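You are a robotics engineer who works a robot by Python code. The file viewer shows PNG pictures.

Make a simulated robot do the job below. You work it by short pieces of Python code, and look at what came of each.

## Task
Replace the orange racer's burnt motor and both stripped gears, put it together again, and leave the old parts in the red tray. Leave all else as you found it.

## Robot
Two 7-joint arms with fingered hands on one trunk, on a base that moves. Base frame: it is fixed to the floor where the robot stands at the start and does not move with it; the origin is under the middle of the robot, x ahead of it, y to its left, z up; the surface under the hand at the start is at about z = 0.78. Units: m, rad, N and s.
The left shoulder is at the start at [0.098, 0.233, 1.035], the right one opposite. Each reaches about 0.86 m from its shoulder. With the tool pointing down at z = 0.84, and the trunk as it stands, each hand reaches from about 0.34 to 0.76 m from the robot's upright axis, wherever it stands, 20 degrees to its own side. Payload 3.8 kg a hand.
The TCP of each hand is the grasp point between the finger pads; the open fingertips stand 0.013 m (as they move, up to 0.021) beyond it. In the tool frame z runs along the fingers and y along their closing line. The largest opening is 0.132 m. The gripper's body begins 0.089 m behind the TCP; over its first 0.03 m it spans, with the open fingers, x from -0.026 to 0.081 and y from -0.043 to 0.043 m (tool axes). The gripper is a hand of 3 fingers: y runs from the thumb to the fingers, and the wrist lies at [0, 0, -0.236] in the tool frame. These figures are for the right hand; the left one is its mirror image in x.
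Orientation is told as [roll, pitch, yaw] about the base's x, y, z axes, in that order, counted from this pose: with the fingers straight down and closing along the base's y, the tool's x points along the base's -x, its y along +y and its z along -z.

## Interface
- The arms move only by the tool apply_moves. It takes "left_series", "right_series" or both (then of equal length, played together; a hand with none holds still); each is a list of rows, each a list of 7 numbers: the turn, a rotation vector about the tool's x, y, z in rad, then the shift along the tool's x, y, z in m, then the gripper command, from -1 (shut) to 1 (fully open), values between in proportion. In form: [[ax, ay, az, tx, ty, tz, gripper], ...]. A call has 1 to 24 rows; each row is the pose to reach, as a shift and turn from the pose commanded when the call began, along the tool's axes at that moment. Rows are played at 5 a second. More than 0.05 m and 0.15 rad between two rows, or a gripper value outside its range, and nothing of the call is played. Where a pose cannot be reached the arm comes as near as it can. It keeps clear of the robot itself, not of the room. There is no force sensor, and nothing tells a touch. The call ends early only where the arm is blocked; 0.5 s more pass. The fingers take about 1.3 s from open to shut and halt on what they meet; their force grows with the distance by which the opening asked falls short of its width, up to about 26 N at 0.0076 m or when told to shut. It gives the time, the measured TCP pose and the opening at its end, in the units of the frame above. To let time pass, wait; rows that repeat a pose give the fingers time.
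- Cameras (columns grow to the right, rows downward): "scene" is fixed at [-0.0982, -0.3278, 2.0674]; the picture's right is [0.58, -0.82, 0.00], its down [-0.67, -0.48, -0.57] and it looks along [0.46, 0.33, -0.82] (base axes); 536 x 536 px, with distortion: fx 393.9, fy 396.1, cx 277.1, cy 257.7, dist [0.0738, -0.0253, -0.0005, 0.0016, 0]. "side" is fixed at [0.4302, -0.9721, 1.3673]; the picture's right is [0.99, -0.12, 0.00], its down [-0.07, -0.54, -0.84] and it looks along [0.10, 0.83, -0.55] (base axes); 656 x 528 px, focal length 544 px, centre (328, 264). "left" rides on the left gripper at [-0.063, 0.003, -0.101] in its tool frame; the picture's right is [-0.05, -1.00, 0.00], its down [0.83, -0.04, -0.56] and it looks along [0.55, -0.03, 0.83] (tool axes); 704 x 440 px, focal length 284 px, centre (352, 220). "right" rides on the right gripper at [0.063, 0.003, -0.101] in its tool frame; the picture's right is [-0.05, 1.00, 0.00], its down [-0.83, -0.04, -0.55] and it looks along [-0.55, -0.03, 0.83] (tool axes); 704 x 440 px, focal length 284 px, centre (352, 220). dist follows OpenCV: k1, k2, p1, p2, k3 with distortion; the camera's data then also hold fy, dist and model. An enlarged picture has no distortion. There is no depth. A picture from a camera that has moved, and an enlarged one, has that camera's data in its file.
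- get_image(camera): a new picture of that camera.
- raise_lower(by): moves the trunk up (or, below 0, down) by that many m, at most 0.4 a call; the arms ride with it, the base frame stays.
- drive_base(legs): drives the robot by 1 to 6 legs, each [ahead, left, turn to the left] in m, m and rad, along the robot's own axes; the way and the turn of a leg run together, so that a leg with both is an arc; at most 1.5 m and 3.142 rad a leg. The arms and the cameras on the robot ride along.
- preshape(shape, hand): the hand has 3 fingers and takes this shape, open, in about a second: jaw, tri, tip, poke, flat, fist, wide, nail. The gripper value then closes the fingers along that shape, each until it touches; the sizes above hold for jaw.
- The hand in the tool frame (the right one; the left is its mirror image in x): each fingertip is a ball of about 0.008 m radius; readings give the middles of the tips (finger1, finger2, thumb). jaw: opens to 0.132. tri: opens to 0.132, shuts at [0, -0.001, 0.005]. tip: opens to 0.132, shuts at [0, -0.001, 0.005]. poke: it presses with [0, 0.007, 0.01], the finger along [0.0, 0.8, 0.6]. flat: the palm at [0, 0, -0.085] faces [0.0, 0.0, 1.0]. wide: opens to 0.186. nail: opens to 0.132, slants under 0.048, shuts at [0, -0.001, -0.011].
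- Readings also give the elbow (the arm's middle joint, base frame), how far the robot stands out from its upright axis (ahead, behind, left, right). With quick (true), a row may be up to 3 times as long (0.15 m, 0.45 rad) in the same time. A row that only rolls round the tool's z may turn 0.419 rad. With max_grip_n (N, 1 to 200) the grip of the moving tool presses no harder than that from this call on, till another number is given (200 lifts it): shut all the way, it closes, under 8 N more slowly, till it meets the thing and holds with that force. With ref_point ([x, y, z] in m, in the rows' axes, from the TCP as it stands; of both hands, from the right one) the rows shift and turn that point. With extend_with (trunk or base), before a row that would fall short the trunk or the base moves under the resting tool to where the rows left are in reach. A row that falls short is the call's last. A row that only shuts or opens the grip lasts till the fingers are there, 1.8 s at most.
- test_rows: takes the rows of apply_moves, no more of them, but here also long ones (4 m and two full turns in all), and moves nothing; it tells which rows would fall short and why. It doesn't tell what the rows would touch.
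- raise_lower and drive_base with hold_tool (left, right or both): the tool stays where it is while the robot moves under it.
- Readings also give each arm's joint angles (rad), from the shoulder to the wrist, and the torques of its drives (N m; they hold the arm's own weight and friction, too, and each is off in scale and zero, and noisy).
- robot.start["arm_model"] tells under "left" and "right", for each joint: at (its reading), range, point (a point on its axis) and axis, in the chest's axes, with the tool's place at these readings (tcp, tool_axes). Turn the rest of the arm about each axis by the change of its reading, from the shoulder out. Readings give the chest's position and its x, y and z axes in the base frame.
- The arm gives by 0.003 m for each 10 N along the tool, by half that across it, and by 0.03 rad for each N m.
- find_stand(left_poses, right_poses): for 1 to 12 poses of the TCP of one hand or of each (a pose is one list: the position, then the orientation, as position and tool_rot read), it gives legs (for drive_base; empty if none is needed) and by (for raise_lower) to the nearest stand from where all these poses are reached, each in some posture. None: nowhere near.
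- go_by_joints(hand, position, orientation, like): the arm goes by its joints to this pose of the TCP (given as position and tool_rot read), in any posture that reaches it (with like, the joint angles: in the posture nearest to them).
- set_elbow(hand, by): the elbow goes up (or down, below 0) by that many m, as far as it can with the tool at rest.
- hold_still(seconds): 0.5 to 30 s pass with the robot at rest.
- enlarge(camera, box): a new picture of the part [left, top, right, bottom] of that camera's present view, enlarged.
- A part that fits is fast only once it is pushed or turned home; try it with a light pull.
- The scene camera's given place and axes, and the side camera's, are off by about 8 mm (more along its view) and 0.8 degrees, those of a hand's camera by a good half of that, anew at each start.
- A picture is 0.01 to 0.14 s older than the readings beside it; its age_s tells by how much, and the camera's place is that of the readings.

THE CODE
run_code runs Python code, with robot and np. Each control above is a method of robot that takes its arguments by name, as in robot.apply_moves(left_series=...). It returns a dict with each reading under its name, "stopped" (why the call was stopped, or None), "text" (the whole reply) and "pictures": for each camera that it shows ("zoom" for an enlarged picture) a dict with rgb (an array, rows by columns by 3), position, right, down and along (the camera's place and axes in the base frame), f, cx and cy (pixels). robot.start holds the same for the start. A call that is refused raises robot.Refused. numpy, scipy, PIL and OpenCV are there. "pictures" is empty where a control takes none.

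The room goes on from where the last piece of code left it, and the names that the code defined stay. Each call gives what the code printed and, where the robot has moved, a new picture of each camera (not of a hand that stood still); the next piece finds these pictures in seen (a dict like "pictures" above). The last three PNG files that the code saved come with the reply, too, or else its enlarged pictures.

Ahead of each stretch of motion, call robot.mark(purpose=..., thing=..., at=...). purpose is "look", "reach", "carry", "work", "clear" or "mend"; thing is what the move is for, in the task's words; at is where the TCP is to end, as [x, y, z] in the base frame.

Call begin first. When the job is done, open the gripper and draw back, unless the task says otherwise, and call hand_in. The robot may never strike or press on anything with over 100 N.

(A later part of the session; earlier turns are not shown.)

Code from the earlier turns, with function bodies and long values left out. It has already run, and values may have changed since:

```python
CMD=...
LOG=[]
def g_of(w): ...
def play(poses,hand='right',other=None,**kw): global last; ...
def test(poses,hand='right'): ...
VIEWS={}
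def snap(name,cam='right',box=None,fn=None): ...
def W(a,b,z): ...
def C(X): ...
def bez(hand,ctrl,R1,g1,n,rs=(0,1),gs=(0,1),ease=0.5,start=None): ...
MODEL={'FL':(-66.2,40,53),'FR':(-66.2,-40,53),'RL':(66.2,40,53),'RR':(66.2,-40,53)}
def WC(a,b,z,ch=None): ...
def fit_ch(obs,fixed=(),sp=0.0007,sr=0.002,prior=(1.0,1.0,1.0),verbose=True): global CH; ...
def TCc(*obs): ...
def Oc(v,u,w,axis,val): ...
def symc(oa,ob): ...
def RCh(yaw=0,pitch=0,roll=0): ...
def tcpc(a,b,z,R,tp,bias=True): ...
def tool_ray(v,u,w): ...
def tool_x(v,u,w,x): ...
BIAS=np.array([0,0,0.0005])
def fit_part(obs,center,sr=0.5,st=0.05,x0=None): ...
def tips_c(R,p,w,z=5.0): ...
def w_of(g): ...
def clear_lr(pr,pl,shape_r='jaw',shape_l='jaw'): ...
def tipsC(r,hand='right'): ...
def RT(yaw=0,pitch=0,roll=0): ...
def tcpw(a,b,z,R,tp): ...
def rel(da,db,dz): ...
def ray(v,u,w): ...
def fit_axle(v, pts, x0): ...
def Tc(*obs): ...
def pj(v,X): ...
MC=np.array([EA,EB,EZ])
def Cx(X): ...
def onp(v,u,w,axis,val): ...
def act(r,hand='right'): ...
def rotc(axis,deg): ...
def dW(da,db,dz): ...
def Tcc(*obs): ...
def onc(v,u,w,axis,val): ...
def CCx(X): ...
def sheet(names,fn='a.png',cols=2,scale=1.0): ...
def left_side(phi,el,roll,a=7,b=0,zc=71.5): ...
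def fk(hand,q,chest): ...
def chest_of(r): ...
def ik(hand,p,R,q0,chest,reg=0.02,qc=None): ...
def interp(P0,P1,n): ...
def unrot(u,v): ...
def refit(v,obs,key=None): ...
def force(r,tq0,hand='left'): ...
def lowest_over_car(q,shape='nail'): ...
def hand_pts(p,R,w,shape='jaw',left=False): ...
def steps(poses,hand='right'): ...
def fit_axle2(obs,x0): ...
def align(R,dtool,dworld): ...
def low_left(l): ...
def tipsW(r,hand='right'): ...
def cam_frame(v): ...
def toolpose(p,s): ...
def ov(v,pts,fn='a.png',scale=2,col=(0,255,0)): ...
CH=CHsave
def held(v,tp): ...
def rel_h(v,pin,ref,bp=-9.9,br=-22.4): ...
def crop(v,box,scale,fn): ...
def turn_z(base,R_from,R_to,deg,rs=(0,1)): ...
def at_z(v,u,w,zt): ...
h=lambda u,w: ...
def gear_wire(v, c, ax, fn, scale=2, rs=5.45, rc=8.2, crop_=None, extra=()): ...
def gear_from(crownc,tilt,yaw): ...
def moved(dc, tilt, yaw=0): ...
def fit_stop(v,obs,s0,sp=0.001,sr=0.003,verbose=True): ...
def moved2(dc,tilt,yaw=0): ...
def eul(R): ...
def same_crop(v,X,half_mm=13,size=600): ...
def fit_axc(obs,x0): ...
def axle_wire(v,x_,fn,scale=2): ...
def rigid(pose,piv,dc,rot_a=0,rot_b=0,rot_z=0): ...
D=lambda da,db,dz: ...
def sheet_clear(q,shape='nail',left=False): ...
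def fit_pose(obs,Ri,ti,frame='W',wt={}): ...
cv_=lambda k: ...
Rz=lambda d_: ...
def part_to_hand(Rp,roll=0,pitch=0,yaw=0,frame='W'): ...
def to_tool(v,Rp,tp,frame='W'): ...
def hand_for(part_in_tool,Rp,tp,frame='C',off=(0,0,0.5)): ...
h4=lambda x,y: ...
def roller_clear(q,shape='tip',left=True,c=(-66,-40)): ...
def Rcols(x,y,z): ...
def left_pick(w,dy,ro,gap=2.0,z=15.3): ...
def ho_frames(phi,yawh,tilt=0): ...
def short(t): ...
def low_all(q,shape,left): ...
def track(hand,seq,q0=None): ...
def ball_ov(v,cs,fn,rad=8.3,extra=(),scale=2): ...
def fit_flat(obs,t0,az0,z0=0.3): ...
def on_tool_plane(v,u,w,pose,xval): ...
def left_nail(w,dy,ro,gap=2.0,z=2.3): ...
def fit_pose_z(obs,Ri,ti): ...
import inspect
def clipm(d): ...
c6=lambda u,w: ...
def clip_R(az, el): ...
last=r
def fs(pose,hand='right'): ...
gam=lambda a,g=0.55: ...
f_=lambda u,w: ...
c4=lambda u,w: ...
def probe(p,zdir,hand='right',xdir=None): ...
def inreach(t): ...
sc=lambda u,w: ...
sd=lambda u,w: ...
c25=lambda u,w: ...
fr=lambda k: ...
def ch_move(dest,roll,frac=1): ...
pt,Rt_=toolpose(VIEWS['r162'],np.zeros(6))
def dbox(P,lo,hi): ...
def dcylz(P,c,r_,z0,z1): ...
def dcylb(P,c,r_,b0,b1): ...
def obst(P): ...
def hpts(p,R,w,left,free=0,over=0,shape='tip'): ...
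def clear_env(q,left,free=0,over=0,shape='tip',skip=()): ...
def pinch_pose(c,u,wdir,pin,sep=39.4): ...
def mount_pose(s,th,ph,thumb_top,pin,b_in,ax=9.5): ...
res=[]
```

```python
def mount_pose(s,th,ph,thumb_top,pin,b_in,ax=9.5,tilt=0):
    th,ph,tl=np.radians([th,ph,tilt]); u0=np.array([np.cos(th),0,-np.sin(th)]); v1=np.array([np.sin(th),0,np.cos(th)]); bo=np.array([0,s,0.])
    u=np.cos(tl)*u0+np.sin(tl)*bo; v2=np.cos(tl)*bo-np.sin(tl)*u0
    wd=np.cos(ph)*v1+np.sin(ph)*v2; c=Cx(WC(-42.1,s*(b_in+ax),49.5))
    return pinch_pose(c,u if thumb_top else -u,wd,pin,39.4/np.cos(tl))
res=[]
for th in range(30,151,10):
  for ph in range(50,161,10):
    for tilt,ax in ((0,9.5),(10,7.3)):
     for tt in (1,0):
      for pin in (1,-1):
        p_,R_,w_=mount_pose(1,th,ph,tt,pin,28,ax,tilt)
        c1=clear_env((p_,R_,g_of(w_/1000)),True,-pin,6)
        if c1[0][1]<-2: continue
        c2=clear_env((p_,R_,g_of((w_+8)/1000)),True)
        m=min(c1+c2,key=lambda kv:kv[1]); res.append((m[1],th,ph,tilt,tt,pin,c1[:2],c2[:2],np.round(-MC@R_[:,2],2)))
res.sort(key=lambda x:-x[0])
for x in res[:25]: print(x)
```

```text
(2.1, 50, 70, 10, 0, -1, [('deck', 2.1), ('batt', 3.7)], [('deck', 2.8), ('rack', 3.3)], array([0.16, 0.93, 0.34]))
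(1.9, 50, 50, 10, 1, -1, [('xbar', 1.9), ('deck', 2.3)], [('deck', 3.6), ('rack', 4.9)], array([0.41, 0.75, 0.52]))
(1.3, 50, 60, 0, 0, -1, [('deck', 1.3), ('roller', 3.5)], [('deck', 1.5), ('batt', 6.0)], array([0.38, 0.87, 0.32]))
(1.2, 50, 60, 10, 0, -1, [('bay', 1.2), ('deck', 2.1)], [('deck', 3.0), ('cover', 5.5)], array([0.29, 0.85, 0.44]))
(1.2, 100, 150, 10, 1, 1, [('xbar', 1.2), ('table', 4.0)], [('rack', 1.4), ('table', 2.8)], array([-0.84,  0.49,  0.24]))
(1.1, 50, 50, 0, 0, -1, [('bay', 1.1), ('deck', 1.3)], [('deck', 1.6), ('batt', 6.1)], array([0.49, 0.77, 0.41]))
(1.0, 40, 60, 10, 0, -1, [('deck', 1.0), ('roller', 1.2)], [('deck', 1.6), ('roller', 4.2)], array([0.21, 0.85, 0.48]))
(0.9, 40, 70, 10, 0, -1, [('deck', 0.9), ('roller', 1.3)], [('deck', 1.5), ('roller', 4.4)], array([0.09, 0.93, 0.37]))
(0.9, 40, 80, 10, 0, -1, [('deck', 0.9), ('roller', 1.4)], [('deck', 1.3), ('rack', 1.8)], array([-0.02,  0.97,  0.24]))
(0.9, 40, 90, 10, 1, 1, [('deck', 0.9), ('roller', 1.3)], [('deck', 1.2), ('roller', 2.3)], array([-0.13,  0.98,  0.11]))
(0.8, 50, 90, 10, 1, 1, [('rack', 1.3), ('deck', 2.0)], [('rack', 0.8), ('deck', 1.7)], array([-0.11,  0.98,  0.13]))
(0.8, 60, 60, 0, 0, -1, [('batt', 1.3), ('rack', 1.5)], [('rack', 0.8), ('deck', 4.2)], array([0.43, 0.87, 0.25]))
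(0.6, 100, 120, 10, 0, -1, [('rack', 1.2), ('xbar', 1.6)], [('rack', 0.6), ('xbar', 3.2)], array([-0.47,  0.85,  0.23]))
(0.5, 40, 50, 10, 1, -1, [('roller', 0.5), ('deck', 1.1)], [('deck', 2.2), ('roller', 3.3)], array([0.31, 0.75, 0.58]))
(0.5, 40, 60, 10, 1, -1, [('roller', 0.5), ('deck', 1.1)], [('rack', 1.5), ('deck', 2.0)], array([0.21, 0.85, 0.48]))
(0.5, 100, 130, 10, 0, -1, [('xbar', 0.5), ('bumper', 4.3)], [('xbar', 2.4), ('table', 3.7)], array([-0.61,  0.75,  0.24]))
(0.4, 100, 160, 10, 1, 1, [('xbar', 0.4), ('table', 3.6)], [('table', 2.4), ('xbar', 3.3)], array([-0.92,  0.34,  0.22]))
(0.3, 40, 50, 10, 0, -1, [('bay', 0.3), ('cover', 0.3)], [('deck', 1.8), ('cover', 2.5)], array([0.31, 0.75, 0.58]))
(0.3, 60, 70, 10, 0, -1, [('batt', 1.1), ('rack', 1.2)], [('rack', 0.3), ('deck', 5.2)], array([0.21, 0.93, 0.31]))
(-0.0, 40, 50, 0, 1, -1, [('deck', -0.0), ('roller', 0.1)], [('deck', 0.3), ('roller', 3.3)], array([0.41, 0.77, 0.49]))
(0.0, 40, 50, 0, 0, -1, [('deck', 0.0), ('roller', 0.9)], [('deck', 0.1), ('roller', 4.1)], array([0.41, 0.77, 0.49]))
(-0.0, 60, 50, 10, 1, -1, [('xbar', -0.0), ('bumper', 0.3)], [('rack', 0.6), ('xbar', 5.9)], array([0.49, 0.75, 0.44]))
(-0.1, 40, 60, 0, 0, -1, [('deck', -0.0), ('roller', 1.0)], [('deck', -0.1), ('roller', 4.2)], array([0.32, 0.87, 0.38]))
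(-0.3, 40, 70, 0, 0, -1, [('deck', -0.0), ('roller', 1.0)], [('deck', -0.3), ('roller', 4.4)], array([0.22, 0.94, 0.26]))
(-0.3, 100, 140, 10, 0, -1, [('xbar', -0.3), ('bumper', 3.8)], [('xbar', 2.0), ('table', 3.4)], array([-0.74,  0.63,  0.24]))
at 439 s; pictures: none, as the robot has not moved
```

```python
WH1=np.array([100.1,59.1,0])
best=[]
for dl in (2,5,8,11,14):
  for off in (1.5,2.5,3.5):
    for pit in (0,-2):
        u=np.array([np.sin(np.radians(dl)),np.cos(np.radians(dl)),0]); v=np.array([u[1],-u[0],0]); wd=np.cos(np.radians(pit))*np.array([0,0,1])+np.sin(np.radians(pit))*v
        p_,R_,w_=pinch_pose(WH1-off*v+[0,0,9.2],u,wd,-1,40.5)
        cs=[clear_env((p_+dW(-0.08*dz,0,dz),R_,g_of((w_+8)/1000)),False,skip=('table',))[0] for dz in (0,8,16,24,32,40)]
        best.append((min(c[1] for c in cs),dl,off,pit,round(w_,1),cs))
best.sort(key=lambda x:-x[0])
for b_ in best[:10]: print(b_)
```

```text
(2.4, 8, 1.5, -2, np.float64(21.6), [('mtray', 2.4), ('mtray', 2.5), ('mtray', 3.2), ('mtray', 4.1), ('mtray', 5.6), ('roller', 9.3)])
(2.3, 5, 3.5, -2, np.float64(21.6), [('plate', 2.3), ('mtray', 3.9), ('mtray', 6.0), ('mtray', 7.4), ('mtray', 8.7), ('roller', 8.6)])
(2.1, 8, 2.5, 0, np.float64(21.6), [('plate', 2.1), ('mtray', 3.2), ('mtray', 3.8), ('mtray', 5.1), ('mtray', 6.6), ('roller', 8.3)])
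(2.1, 8, 2.5, -2, np.float64(21.6), [('plate', 2.1), ('mtray', 3.5), ('mtray', 4.2), ('mtray', 5.1), ('mtray', 6.5), ('roller', 8.3)])
(1.6, 5, 2.5, -2, np.float64(21.6), [('mtray', 1.6), ('mtray', 3.0), ('mtray', 5.0), ('mtray', 6.4), ('mtray', 7.7), ('roller', 9.6)])
(1.5, 5, 3.5, 0, np.float64(21.6), [('mtray', 1.5), ('mtray', 3.2), ('mtray', 5.5), ('mtray', 7.4), ('mtray', 8.7), ('roller', 8.5)])
(1.5, 8, 1.5, 0, np.float64(21.6), [('mtray', 1.5), ('mtray', 2.2), ('mtray', 2.8), ('mtray', 4.1), ('mtray', 5.6), ('roller', 9.3)])
(1.3, 8, 3.5, 0, np.float64(21.6), [('plate', 1.3), ('mtray', 4.1), ('mtray', 4.8), ('mtray', 6.1), ('mtray', 7.5), ('roller', 7.3)])
(1.3, 8, 3.5, -2, np.float64(21.6), [('plate', 1.3), ('mtray', 4.5), ('mtray', 5.1), ('mtray', 6.1), ('mtray', 7.5), ('roller', 7.3)])
(1.2, 11, 2.5, -2, np.float64(21.6), [('plate', 1.2), ('mtray', 1.9), ('mtray', 2.5), ('mtray', 3.8), ('mtray', 5.3), ('roller', 7.1)])
at 439 s; pictures: none, as the robot has not moved
```

```python
u=np.array([np.sin(np.radians(8)),np.cos(np.radians(8)),0]); v=np.array([u[1],-u[0],0])
PWA,RWA,w_=pinch_pose(WH1-2.5*v+[0,0,9.2],u,(0,0,1),-1,40.5); PWA=PWA-BIAS; print(np.round(C(PWA),1),eul(RWA))
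hov=PWA+dW(-3,0,42); p0=CMD['right'][0]
seq=bez('right',[p0+dW(0,0,55),p0+dW(30,15,55),hov+dW(0,0,75),hov],RWA,g_of(0.030),15,rs=(0.25,0.8),gs=(0.28,0.8))
for q in seq: print(np.round(C(q[0]),1),round(w_of(q[2])),clear_env(q,False)[:2],clear_lr(q,CMD['left'],'tip','nail')[0],sheet_clear(q,'tip'))
print(track('right',seq)); test(seq)
```

```text
[91.5 58.9 13.2] [ 9.4  0.  -0. ]
[-1.  -0.5 62.9] 62 [('deck', 4.7), ('batt', 5.0)] 73.7 82.5
[-0.1  0.  71.7] 62 [('batt', 7.7), ('deck', 11.8)] 71.2 85.9
[ 2.6  1.4 81.8] 62 [('batt', 14.3), ('rwheel', 19.7)] 69.2 89.0
[ 7.9  4.5 92. ] 62 [('batt', 22.6), ('cover', 23.4)] 68.1 90.5
[ 16.4   9.7 100.5] 59 [('cover', 26.5), ('rwheel', 29.1)] 68.1 90.5
[ 27.1  16.4 106.1] 55 [('cover', 29.3), ('rwheel', 31.1)] 66.9 89.7
[ 38.8  24.1 108.9] 51 [('cover', 31.9), ('post', 31.9)] 62.1 88.4
[ 50.8  32.2 109.1] 46 [('post', 28.2), ('cover', 32.4)] 59.7 86.5
[ 62.3  40.1 106.3] 42 [('post', 26.5), ('cover', 32.2)] 60.1 85.5
[ 72.4  47.3 100.4] 38 [('post', 26.9), ('cover', 32.9)] 63.2 83.2
[80.2 52.8 91.4] 34 [('roller', 27.2), ('post', 29.1)] 68.3 81.9
[84.9 56.3 81.1] 30 [('roller', 18.8), ('post', 31.0)] 73.4 81.5
[87.4 58.1 70.9] 30 [('roller', 12.2), ('xbar', 24.8)] 77.3 80.4
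[88.3 58.8 62.1] 30 [('roller', 8.9), ('mtray', 17.6)] 80.7 79.5
[88.5 58.9 55.2] 30 [('roller', 8.6), ('mtray', 12.1)] 83.7 78.7
(array([ 2.3294,  0.8259, -1.8005,  1.1837,  1.9879, -1.3677, -0.6687]), 0.49, 0.0, array([ -77., -186.,  340.]), array([ 88.,  59., 292.]))
every row is in reach
right fingertips at the last pose, as now bent (base frame): [[0.626, -0.081, 0.831], [0.65, -0.085, 0.831], [0.627, -0.161, 0.832]]
at 439 s; pictures: scene, side
```

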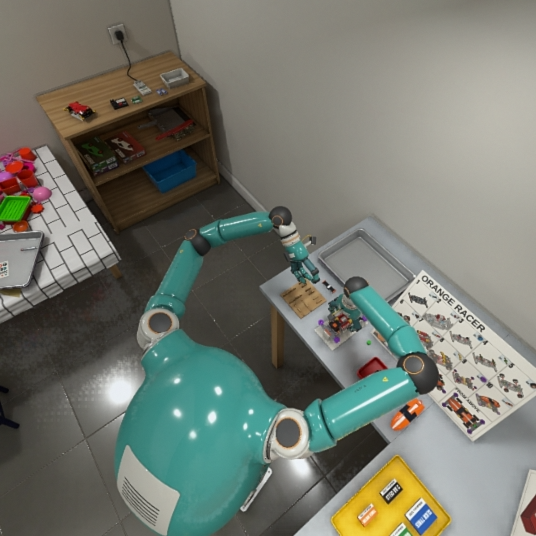

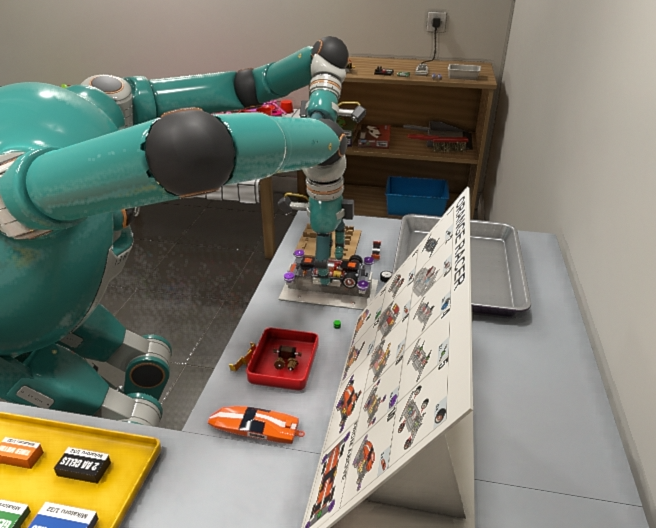

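```python
robot.mark(purpose='mend',thing='front wheel',at=[float(x) for x in PWA])
r=play(seq); print(tipsW(r))
snap('r165','right',[262,130,442,242])
ring=lambda c,r_,z_:[W(c[0]+r_*np.cos(t),c[1]+r_*np.sin(t),z_) for t in np.arange(0,6.28,np.pi/4)]
ov('r165',ring(WH1,9.2,12.2)+[W(100.1,59.1,12.2),WC(*MODEL['RL'])]+[W(111,b_,33) for b_ in (40,60,80)],'a.png')
snap('s165','side',[330,215,430,300],'b.png')
```

```text
t 442.9 right pos [ 0.634  -0.1208  0.8357] err mm [1.1 0.3 0.5] rot err mrad [ 1. -1.  3.] w 0.0308 stopped None
[array([73.3, 80.2, 51.3]), array([97.5, 83.9, 50. ]), array([93.1, 36.1, 52. ])]
at 443 s; pictures: scene, right, side, a.png, b.png
```

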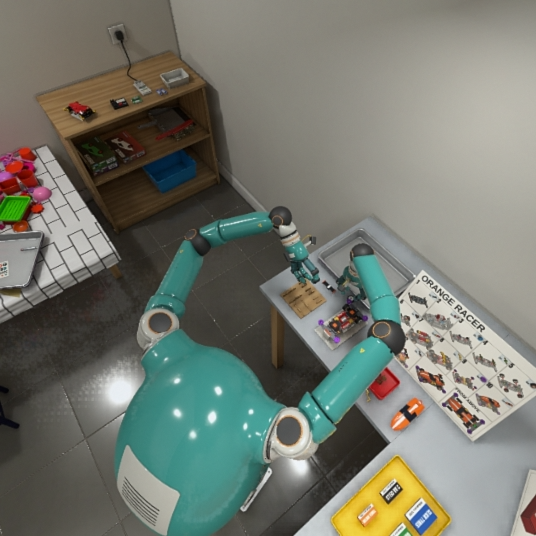

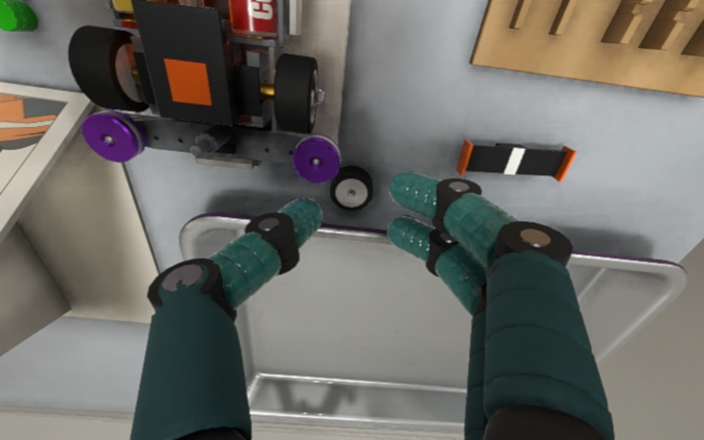

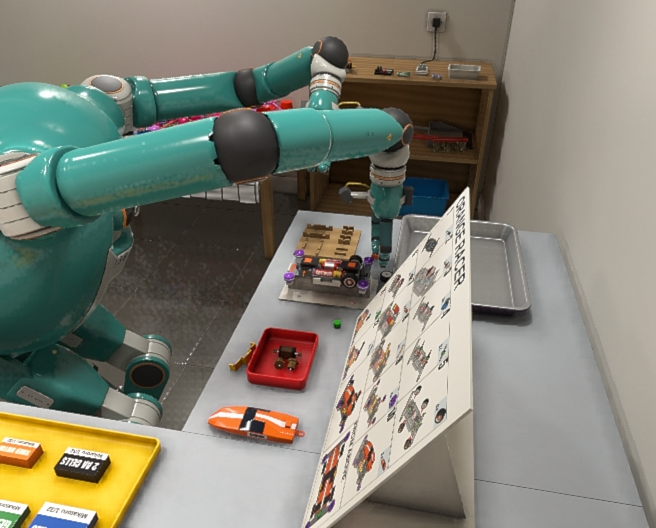

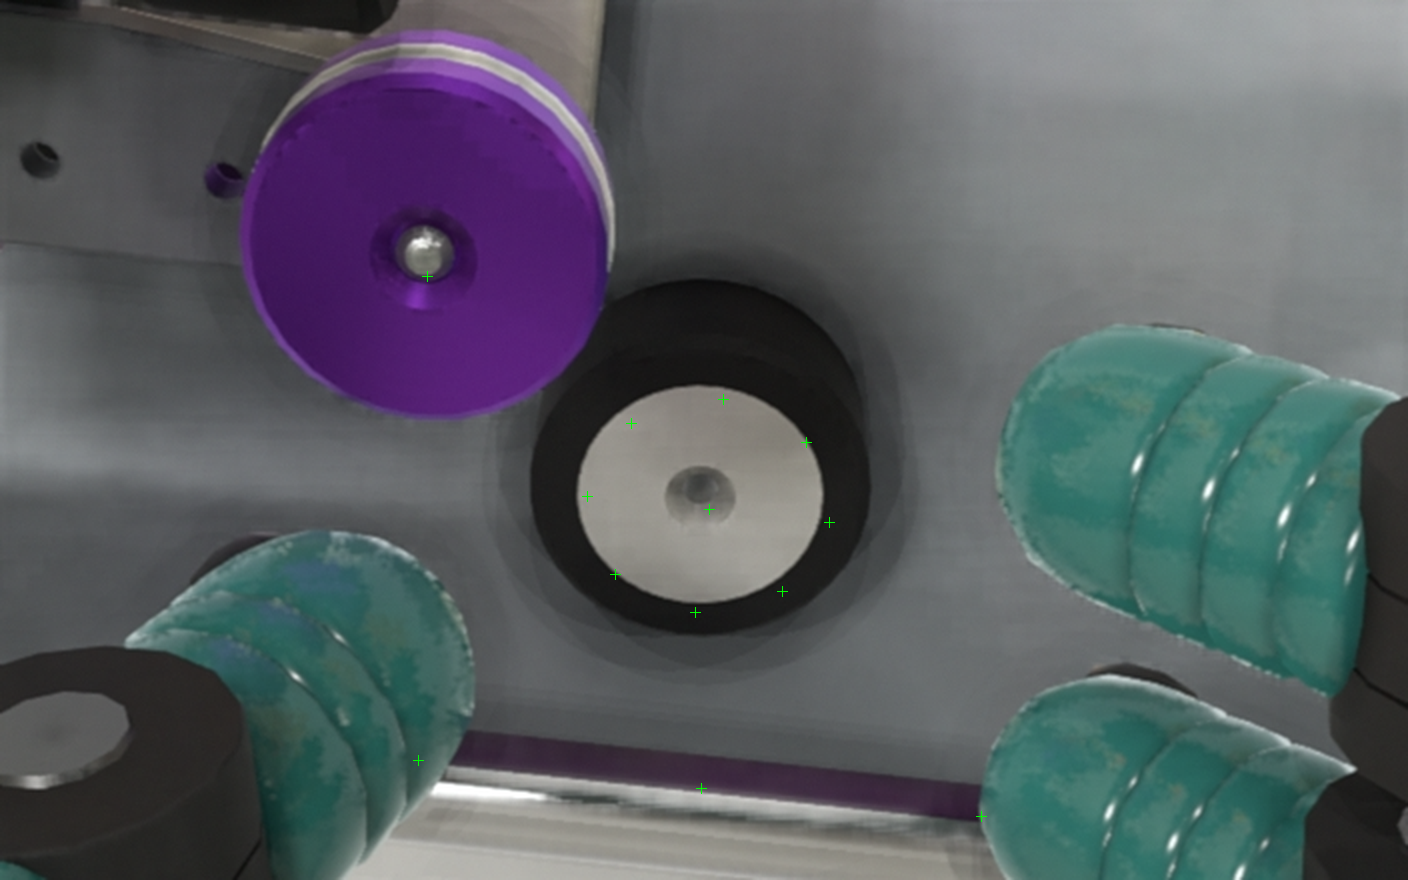

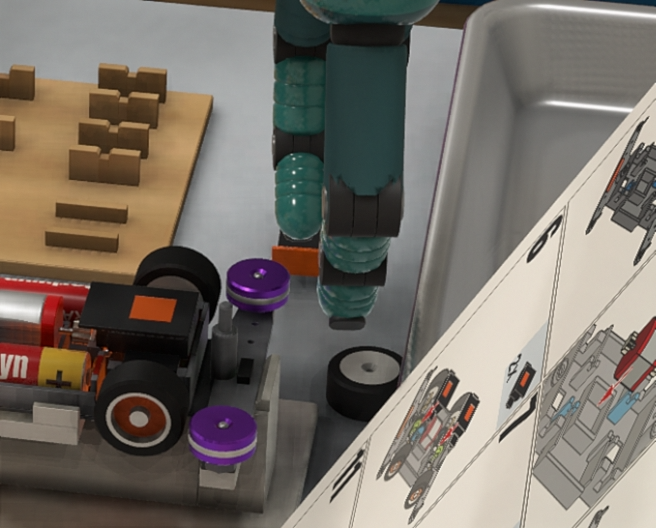

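```python
p0=CMD['right'][0]; tg=PWA+dW(-0.6,-0.4,-0.3)
seq=bez('right',[p0+dW(0,0,-20),tg],None,None,6)
r=play(seq); print(tipsW(r))
snap('r166','right',[262,150,442,262],'a.png'); snap('s166','side',[350,240,420,300],'b.png')
```

```text
t 444.5 right pos [ 0.6348 -0.1219  0.7945] err mm [-0.3  0.3  1.6] rot err mrad [ 1. -1.  3.] w 0.0308 stopped None
[array([74.4, 79.4, 10.1]), array([98.6, 83.1,  8.8]), array([94.2, 35.3, 10.8])]
at 444 s; pictures: scene, right, side, a.png, b.png
```

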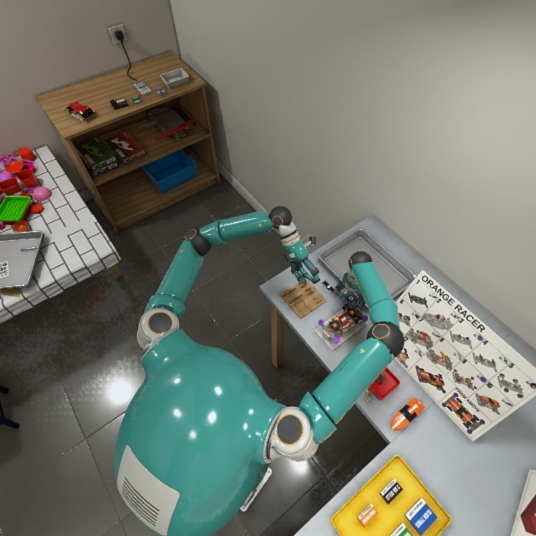

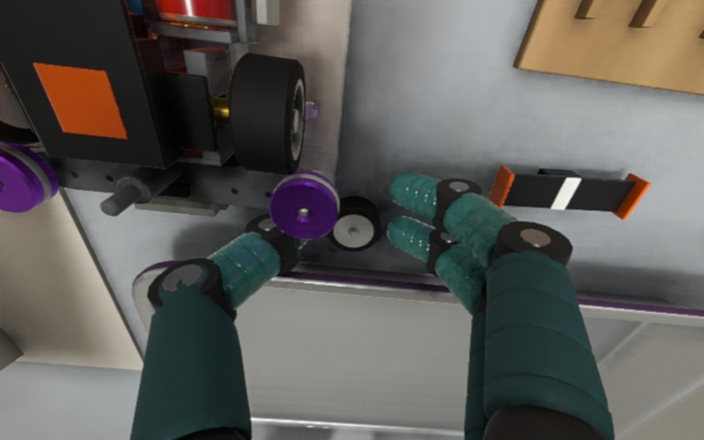

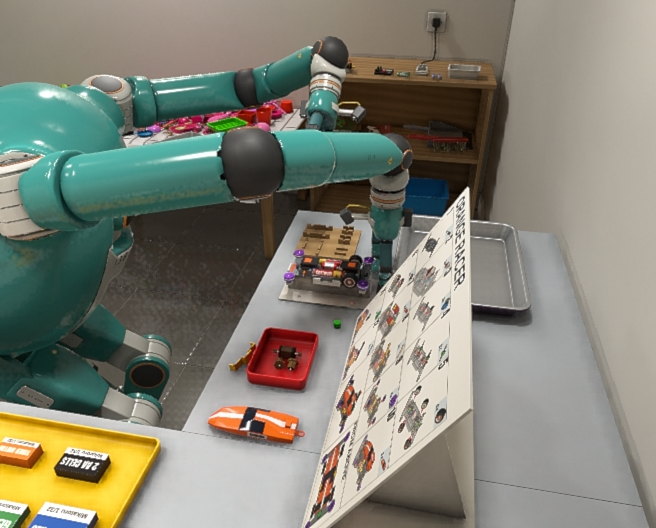

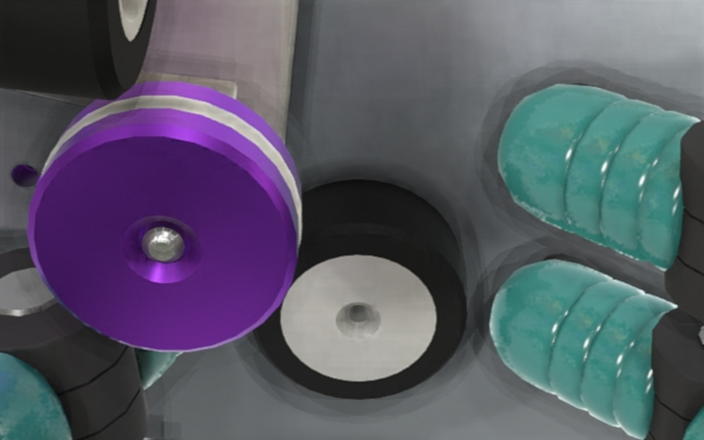

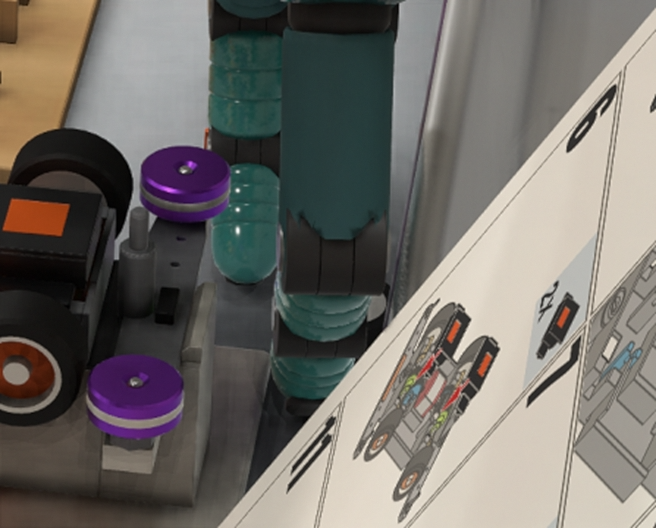

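```python
p0,Rk,g_=CMD['right']; p1=p0+dW(1.0,0,0)
r=play([(p1,Rk,g_of(0.026)),(p1,Rk,g_of(0.016))],max_grip_n=6); print(tipsW(r),r['right_fingertips'])
snap('r167','right',[262,150,442,262],'a.png')
```

```text
t 445.3 right pos [ 0.6362 -0.1225  0.7961] err mm [ 0.2 -0.   3.2] rot err mrad [ 1. -1.  3.] w 0.021 stopped None
[array([77.2, 74.4, 11.7]), array([100.9,  79.4,  10.8]), array([94.9, 39.9, 12.4])] [[0.012, 0.0181, 0.0044], [-0.0122, 0.0191, 0.0053], [0.0004, -0.0189, 0.0037]]
at 445 s; pictures: scene, right, side, a.png
```

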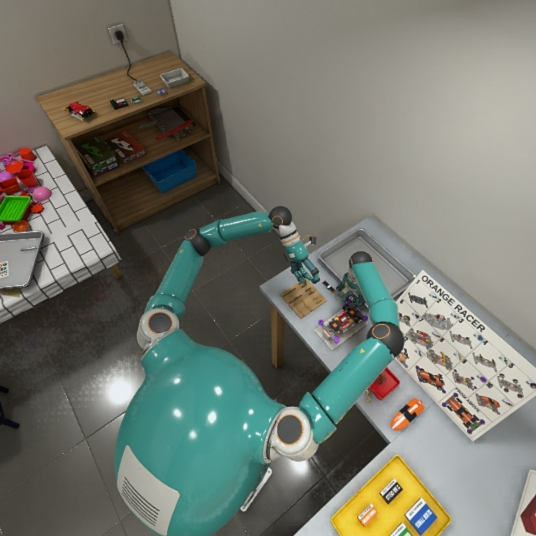

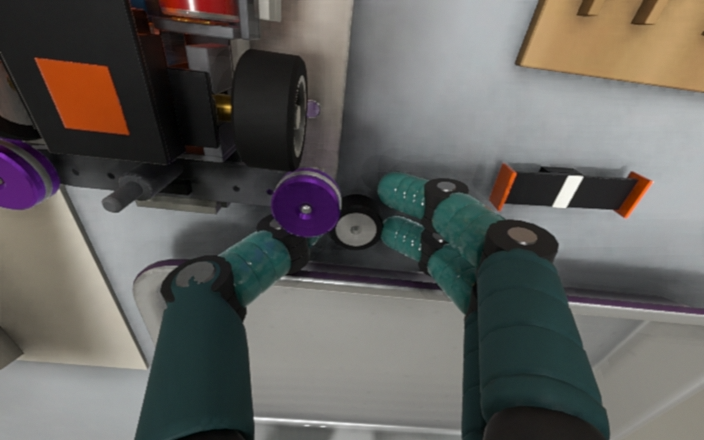

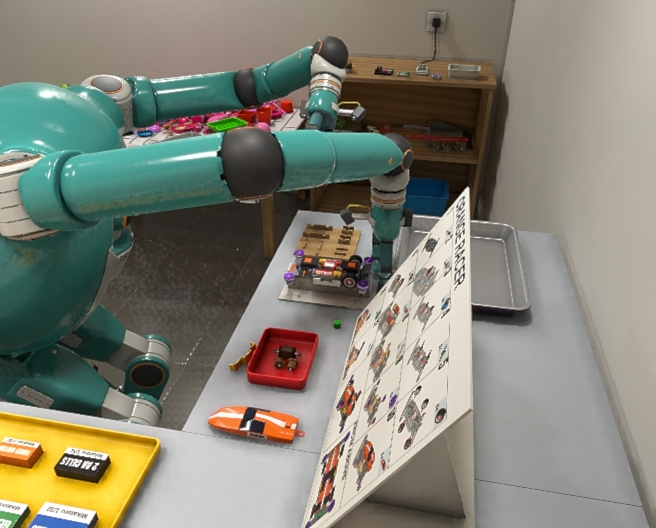

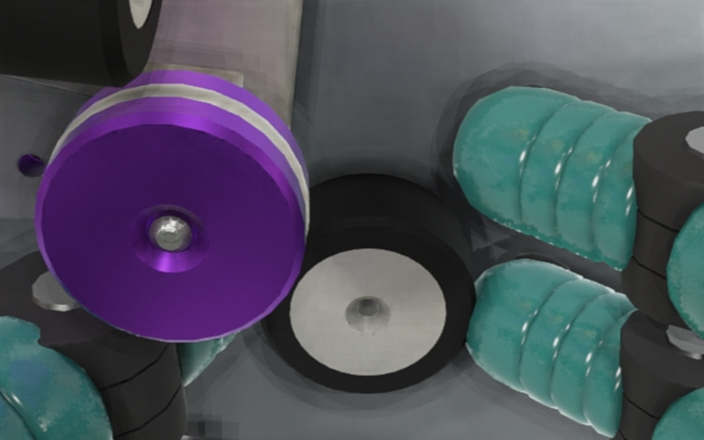

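```python
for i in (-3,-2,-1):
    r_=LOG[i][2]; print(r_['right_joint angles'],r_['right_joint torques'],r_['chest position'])
tqh=np.array(LOG[-3][2]['right_joint torques'])
print(force(LOG[-2][2],tqh,'right'),force(LOG[-1][2],tqh,'right'))
snap('s167','side',[360,250,410,295]); snap('l167','left'); 
ball_ov_src=inspect.getsource(ball_ov); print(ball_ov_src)
ov('s167',[W(*t) for t in tipsW(last)]+[W(94.9,39.9,0)],'a.png')
```

```text
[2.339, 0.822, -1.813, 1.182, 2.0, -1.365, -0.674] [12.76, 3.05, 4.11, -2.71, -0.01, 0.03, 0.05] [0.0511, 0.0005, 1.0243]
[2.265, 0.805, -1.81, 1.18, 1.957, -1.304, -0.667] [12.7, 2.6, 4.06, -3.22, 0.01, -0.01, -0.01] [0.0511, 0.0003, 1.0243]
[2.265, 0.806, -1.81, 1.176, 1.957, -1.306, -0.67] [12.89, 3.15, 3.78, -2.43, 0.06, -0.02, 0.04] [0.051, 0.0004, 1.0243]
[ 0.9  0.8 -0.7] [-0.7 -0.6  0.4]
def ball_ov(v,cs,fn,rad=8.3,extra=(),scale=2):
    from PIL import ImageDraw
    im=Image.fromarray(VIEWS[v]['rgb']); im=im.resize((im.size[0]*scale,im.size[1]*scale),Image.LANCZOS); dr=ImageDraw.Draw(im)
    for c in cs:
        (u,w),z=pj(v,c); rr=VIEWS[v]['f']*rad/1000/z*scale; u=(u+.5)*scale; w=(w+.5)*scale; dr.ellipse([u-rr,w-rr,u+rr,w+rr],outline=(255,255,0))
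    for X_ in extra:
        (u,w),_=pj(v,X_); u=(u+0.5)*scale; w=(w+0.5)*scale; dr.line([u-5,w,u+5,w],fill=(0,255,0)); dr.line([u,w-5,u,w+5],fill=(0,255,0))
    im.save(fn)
at 445 s; pictures: a.png
```

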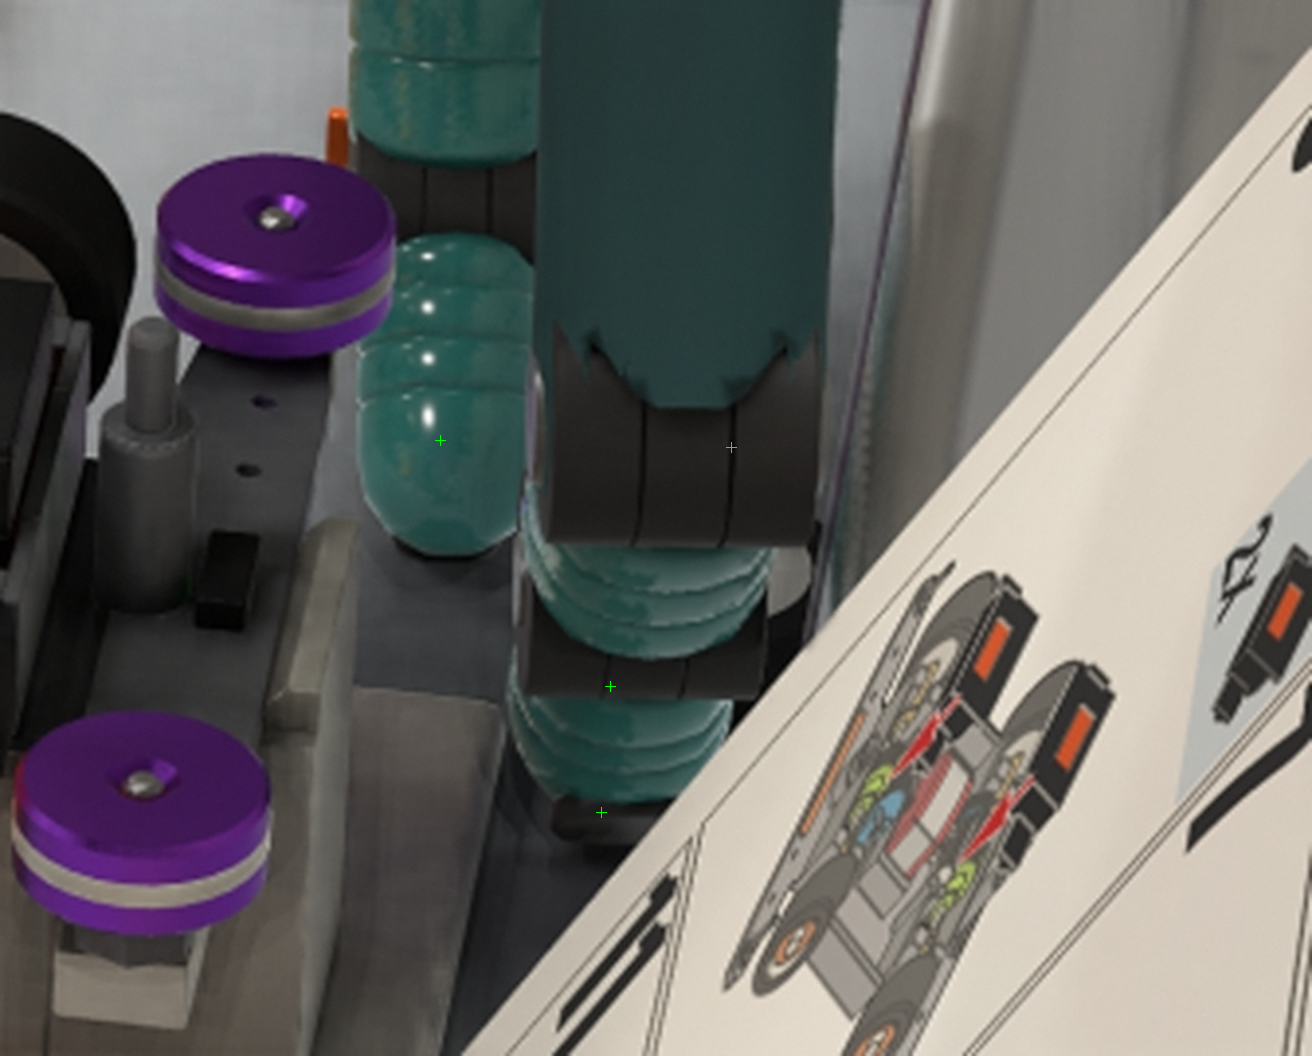

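```python
pt,Rt_=CMD['right'][0]+BIAS,CMD['right'][1]
WA_T=Rt_.T@(W(100.1,59.1,12.2)-pt)*1000; print('inner face centre in right tool',WA_T)
def clear2(qr,ql,fr=(0,0),fl=(0,0)):
    A,ra=hpts(qr[0],qr[1],w_of(qr[2]),False,*fr); B,rb=hpts(ql[0],ql[1],w_of(ql[2]),True,*fl)
    Dm=np.linalg.norm(A[:,None]-B[None],axis=2)-ra[:,None]-rb[None]; i,j=np.unravel_index(Dm.argmin(),Dm.shape); return round(float(Dm.min()),1),int(i),int(j)
def B_pose(cin,nout,u,tau,pin,ax=8.7):
    """wheel: inner face centre cin (table mm), outward axis nout; u: thumb->finger; tau: lean of the wrist towards tool +x"""
    nout=np.array(nout,float); u=np.array(u,float); xx=np.cross(u,-nout); t=np.radians(tau)
    return pinch_pose(np.array(cin)+ax*nout,u,np.cos(t)*nout+np.sin(t)*xx,pin,39.8)
RHO=RCh(-48.3,-3.2,63.1); 
RHO=LOG[160][1][1]; PHO=W(-42,-60,215)
qr=(PHO,RHO,g_of(0.021)); cin=Cx(PHO+RHO@WA_T/1000); nout=MC@RHO[:,2]; xr=MC@RHO[:,0]; yr=MC@RHO[:,1]
print(nout,xr,yr)
qL0=np.array(last['left_joint angles']); out=[]
for ang in range(0,360,10):
    u=np.cos(np.radians(ang))*yr+np.sin(np.radians(ang))*xr
    for pin in (1,-1):
        for tau in (0,20*pin):
            p_,R_,w_=B_pose(cin,nout,u,tau,pin)
            c1=clear2(qr,(p_,R_,g_of((w_+9)/1000)),(1,3)); c2=clear2(qr,(p_,R_,g_of(w_/1000)),(1,3),(-pin,3)); c3=clear2((PHO,RHO,g_of(0.030)),(p_,R_,g_of(w_/1000)),(0,0),(-pin,3))
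            m=min(c1[0],c2[0],c3[0])
            if m>3:
                t=track('left',bez('left',[p_],R_,None,10),qL0); out.append((m,ang,pin,tau,np.round(u,2),np.round(t[0],2),t[1],t[2]))
for o in out: print(o)
```

```text
inner face centre in right tool [-8.1556 -0.7924  1.2   ]
[ 0.054   0.8908 -0.4512] [-0.665   0.3692  0.6492] [0.7449 0.265  0.6123]
at 445 s; pictures: none, as the robot has not moved
```

```python
out=[]
for ang in range(0,360,6):
    u=np.cos(np.radians(ang))*yr+np.sin(np.radians(ang))*xr
    for pin in (1,-1):
        for tau in (0,20*pin):
            p_,R_,w_=B_pose(cin,nout,u,tau,pin)
            c1=clear2(qr,(p_,R_,g_of((w_+9)/1000)),(1,3)); c2=clear2(qr,(p_,R_,g_of(w_/1000)),(1,3),(-pin,3)); c3=clear2((PHO,RHO,g_of(0.030)),(p_,R_,g_of(w_/1000)),(0,0),(-pin,3))
            out.append((min(c1[0],c2[0],c3[0]),ang,pin,tau,np.round(u,2),c1,c2,c3,p_,R_))
out.sort(key=lambda x:-x[0])
for o in out[:14]:
    t=track('left',bez('left',[o[8]],o[9],None,10),qL0); print(o[:8],np.round(t[0],2),t[1],t[2])
```

```text
(2.4, 276, -1, 0, array([ 0.74, -0.34, -0.58]), (2.4, 0, 30), (3.2, 0, 30), (4.5, 30, 0)) [ 1.32  0.13 -0.38  1.28 -0.81  1.11 -1.95] 0.53 0.0
(2.1, 276, -1, -20, array([ 0.74, -0.34, -0.58]), (2.1, 0, 31), (2.1, 0, 31), (6.9, 30, 30)) [ 1.59  0.21 -0.47  1.03 -0.79  1.38 -1.94] 0.62 0.0
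(1.5, 282, -1, 0, array([ 0.81, -0.31, -0.51]), (4.7, 0, 30), (1.5, 30, 30), (5.2, 30, 30)) [ 1.32  0.12 -0.36  1.28 -0.82  1.12 -2.05] 0.52 0.0
(1.4, 282, -1, -20, array([ 0.81, -0.31, -0.51]), (4.4, 0, 31), (1.4, 30, 30), (5.1, 30, 30)) [ 1.57  0.23 -0.47  1.09 -0.83  1.35 -2.  ] 0.63 0.0
(0.1, 270, -1, 0, array([ 0.67, -0.37, -0.65]), (0.1, 0, 30), (1.2, 0, 30), (2.3, 30, 0)) [ 1.32  0.14 -0.39  1.28 -0.79  1.1  -1.85] 0.54 0.0
(-0.1, 270, -1, -20, array([ 0.67, -0.37, -0.65]), (-0.1, 0, 31), (0.1, 0, 31), (5.5, 30, 0)) [ 1.61  0.2  -0.48  0.98 -0.76  1.42 -1.87] 0.58 0.0
(-0.2, 288, -1, 0, array([ 0.86, -0.27, -0.43]), (2.9, 30, 30), (-0.2, 30, 30), (3.3, 30, 30)) [ 1.32  0.11 -0.35  1.27 -0.84  1.13 -2.14] 0.51 0.0
(-0.3, 288, -1, -20, array([ 0.86, -0.27, -0.43]), (2.6, 30, 30), (-0.3, 30, 30), (3.2, 30, 30)) [ 1.55  0.24 -0.46  1.14 -0.86  1.31 -2.06] 0.64 0.0
(-0.9, 90, -1, -20, array([-0.67,  0.37,  0.65]), (-0.9, 0, 0), (0.7, 0, 15), (0.4, 0, 0)) [ 1.36  0.37 -0.87  1.45  0.21  0.7   0.55] 0.22 0.0
(-1.6, 114, 1, 20, array([-0.91,  0.23,  0.34]), (-0.4, 30, 0), (-1.6, 30, 0), (-1.5, 30, 15)) [ 1.67  0.44 -0.84  1.18 -0.45  1.11  0.17] 0.52 0.0
(-1.7, 264, 1, 20, array([ 0.58, -0.39, -0.71]), (-0.5, 0, 30), (-1.7, 15, 15), (-1.2, 15, 15)) [ 1.08 -0.05 -0.27  1.49 -0.96  0.86 -2.33] 0.35 0.0
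(-2.0, 294, -1, 0, array([ 0.91, -0.23, -0.34]), (0.9, 30, 30), (-2.0, 30, 30), (1.4, 30, 30)) [ 1.32  0.1  -0.34  1.27 -0.85  1.14 -2.24] 0.5 0.0
(-2.1, 96, -1, -20, array([-0.74,  0.34,  0.58]), (-2.1, 0, 0), (-0.7, 0, 0), (-0.7, 0, 0)) [ 1.34  0.33 -0.82  1.41  0.13  0.75  0.5 ] 0.23 0.0
(-2.1, 294, -1, -20, array([ 0.91, -0.23, -0.34]), (0.7, 30, 30), (-2.1, 30, 30), (1.3, 30, 30)) [ 1.53  0.25 -0.45  1.19 -0.9   1.27 -2.13] 0.65 0.0
at 445 s; pictures: none, as the robot has not moved
```

```python
u=np.cos(np.radians(279))*yr+np.sin(np.radians(279))*xr
PB,RB_,wB=B_pose(cin,nout,u,0,-1); PB0=PB+MC.T@nout*0.035
p0=CMD['right'][0]; g_=CMD['right'][2]
s1=[(p0+dW(-1.5,0,3),CMD['right'][1],g_),(p0+dW(-4,0,9),CMD['right'][1],g_),(p0+dW(-5,0.5,18),CMD['right'][1],g_)]
s2=bez('right',[s1[-1][0]+dW(0,0,110),PHO+dW(40,0,0),PHO],RHO,None,19,rs=(0.2,1.0),ease=0.5,start=s1[-1])
seqR=s1+s2
pl=CMD['left'][0]
sl=bez('left',[pl+dW(0,-20,0),PB0+MC.T@nout*0.05,PB0],RB_,g_of(0.030),22,rs=(0.0,0.8),gs=(0,0.6),ease=0.8,start=(pl,CMD['left'][1],1.0))
sl=[(pl,CMD['left'][1],1.0)]*0+sl
for a_,b_ in zip(seqR,sl): print(np.round(C(a_[0])),np.round(C(b_[0])),clear_lr(a_,b_,'tip','tip')[0],clear_env(a_,False)[0],clear_env(b_,True)[0],sheet_clear(a_,'tip'))
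print(steps(seqR),steps(sl,'left')); print(track('right',seqR)); test(seqR); test(sl,'left')
```

```text
[90. 58. 16.] [-55. 118. 190.] 97.0 ('plate', 2.0) ('rack', 109.3) 77.6
[88. 58. 22.] [-55. 115. 190.] 89.2 ('mtray', 5.1) ('rack', 108.9) 77.9
[87. 59. 31.] [-54. 110. 189.] 78.1 ('mtray', 6.1) ('rack', 108.8) 79.0
[87. 59. 39.] [-54. 105. 188.] 68.2 ('roller', 5.1) ('roller', 104.3) 79.4
[86. 58. 50.] [-53.  99. 186.] 59.5 ('roller', 4.6) ('roller', 97.0) 79.7
[85. 56. 61.] [-52.  92. 185.] 53.0 ('roller', 3.7) ('roller', 90.6) 79.9
[82. 53. 74.] [-50.  84. 183.] 50.5 ('roller', 10.5) ('roller', 85.5) 79.3
[79. 48. 88.] [-49.  76. 182.] 54.7 ('roller', 21.5) ('roller', 82.2) 76.5
[ 74.  42. 102.] [-48.  68. 180.] 52.6 ('post', 29.9) ('roller', 79.8) 75.6
[ 68.  35. 116.] [-46.  59. 178.] 52.5 ('post', 36.4) ('roller', 76.6) 77.2
[ 61.  26. 130.] [-45.  50. 177.] 53.3 ('post', 46.5) ('roller', 73.4) 82.0
[ 53.  17. 143.] [-44.  41. 176.] 44.7 ('post', 58.6) ('roller', 68.6) 90.0
[ 44.   7. 156.] [-42.  32. 175.] 37.3 ('post', 71.7) ('roller', 62.6) 99.8
[ 35.  -3. 167.] [-41.  23. 175.] 30.9 ('cover', 84.9) ('batt', 57.5) 110.3
[ 25. -13. 177.] [-40.  15. 175.] 26.1 ('cover', 95.4) ('cover', 50.2) 121.3
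[ 15. -23. 187.] [-40.   7. 176.] 21.8 ('cover', 105.5) ('rack', 35.3) 126.7
[  5. -33. 195.] [-39.  -0. 177.] 17.4 ('cover', 114.9) ('rack', 21.4) 133.1
[ -5. -41. 202.] [-39.  -6. 178.] 17.4 ('cover', 123.2) ('rack', 14.1) 140.2
[-15. -49. 207.] [-39. -12. 180.] 21.1 ('cover', 130.3) ('rack', 15.7) 148.0
[-25. -55. 212.] [-39. -16. 181.] 26.2 ('cover', 135.8) ('rack', 17.2) 156.2
[-34. -59. 214.] [-39. -19. 183.] 27.6 ('cover', 139.3) ('rack', 18.6) 163.9
[-42. -60. 215.] [-39. -21. 184.] 26.0 ('cover', 140.4) ('rack', 19.4) 170.3
(np.float64(0.01801021568876237), np.float64(0.09728455885420804)) (np.float64(0.00916437233983665), np.float64(0.07826973594270464))
(array([ 2.423 ,  1.9889, -1.8055,  2.1553,  2.6685, -0.6898, -0.2086]), 0.19, 0.0, array([-255., -493.,  331.]), array([ -55., -270.,  322.]))
every row is in reach
right fingertips at the last pose, as now bent (base frame): [[0.482, -0.184, 1.012], [0.495, -0.197, 0.997], [0.458, -0.193, 0.982]]
every row is in reach
left fingertips at the last pose, as now bent (base frame): [[0.51, -0.163, 0.949], [0.489, -0.161, 0.937], [0.482, -0.136, 0.976]]
at 445 s; pictures: scene, side
```

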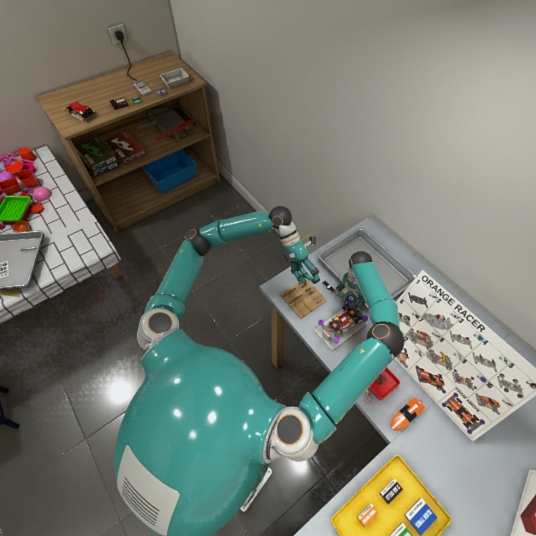

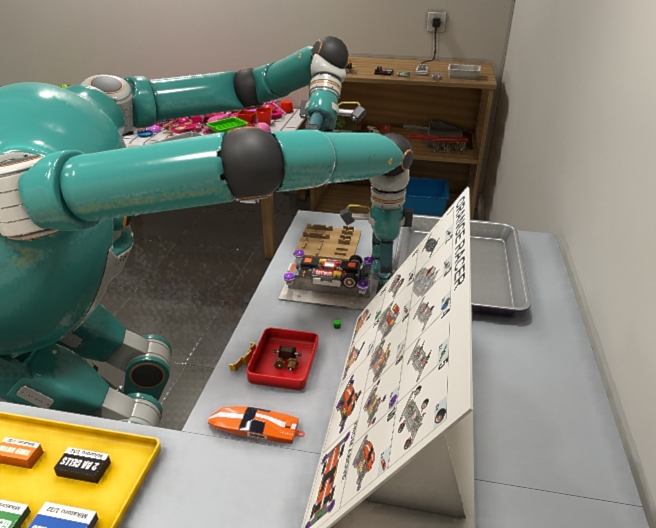

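```python
PHO=W(-42,-60,232); cin=Cx(PHO+RHO@WA_T/1000)
PB,RB_,wB=B_pose(cin,nout,u,0,-1); PB0=PB+MC.T@nout*0.035
robot.mark(purpose='mend',thing='front wheel',at=[float(x) for x in PHO])
r=robot.preshape(shape='tip',hand='left'); CMD['left'][2]=1.0; last=r
s1=[(p0+dW(-1.5,0,3),CMD['right'][1],g_),(p0+dW(-3.5,0,9),CMD['right'][1],g_),(p0+dW(-4.2,0.5,18),CMD['right'][1],g_)]
s2=bez('right',[s1[-1][0]+dW(3,0,130),PHO+dW(40,0,0),PHO],RHO,None,19,rs=(0.22,1.0),ease=0.5,start=s1[-1])
seqR=s1+s2
sl=bez('left',[pl+dW(0,-20,10),PB0+MC.T@nout*0.05+dW(0,0,15),PB0],RB_,g_of(0.030),22,rs=(0.0,0.9),gs=(0,0.6),ease=0.9)
print([clear_lr(a_,b_,'tip','tip')[0] for a_,b_ in zip(seqR,sl)],[clear_env(a_,False)[0][1] for a_ in seqR],[clear_env(a_,True)[0][1] for a_ in sl])
assert min(clear_lr(a_,b_,'tip','tip')[0] for a_,b_ in zip(seqR,sl))>12
r=play(seqR,'right',other=sl)
snap('r168','right',[262,150,442,262],'a.png'); snap('l168','left',[262,150,442,262],'b.png'); snap('s168','side',[250,100,370,200],'c.png')
```

```text
[np.float64(96.8), np.float64(91.8), np.float64(81.5), np.float64(71.8), np.float64(62.7), np.float64(54.9), np.float64(49.4), np.float64(50.8), np.float64(53.3), np.float64(50.3), np.float64(51.4), np.float64(50.8), np.float64(41.6), np.float64(33.4), np.float64(27.2), np.float64(23.2), np.float64(17.5), np.float64(16.3), np.float64(19.0), np.float64(24.1), np.float64(27.0), np.float64(26.0)] [2.0, 4.6, 5.3, 5.8, 5.9, 6.0, 14.5, 26.6, 36.8, 44.7, 55.9, 68.9, 82.5, 96.8, 109.3, 120.0, 129.9, 138.6, 146.0, 151.7, 155.3, 156.5] [110.3, 111.5, 113.3, 111.4, 106.1, 101.6, 98.5, 96.9, 96.8, 95.7, 94.3, 91.4, 86.5, 81.9, 75.6, 69.0, 64.2, 58.3, 45.5, 35.8, 36.2, 36.4]
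t 451.1 right pos [ 0.4717 -0.1952  1.0125] err mm [-1.   0.1  0.5] rot err mrad [ 2.  4. -0.] w 0.0206 stopped None
at 451 s; pictures: scene, right, left, side, a.png, b.png, c.png
```

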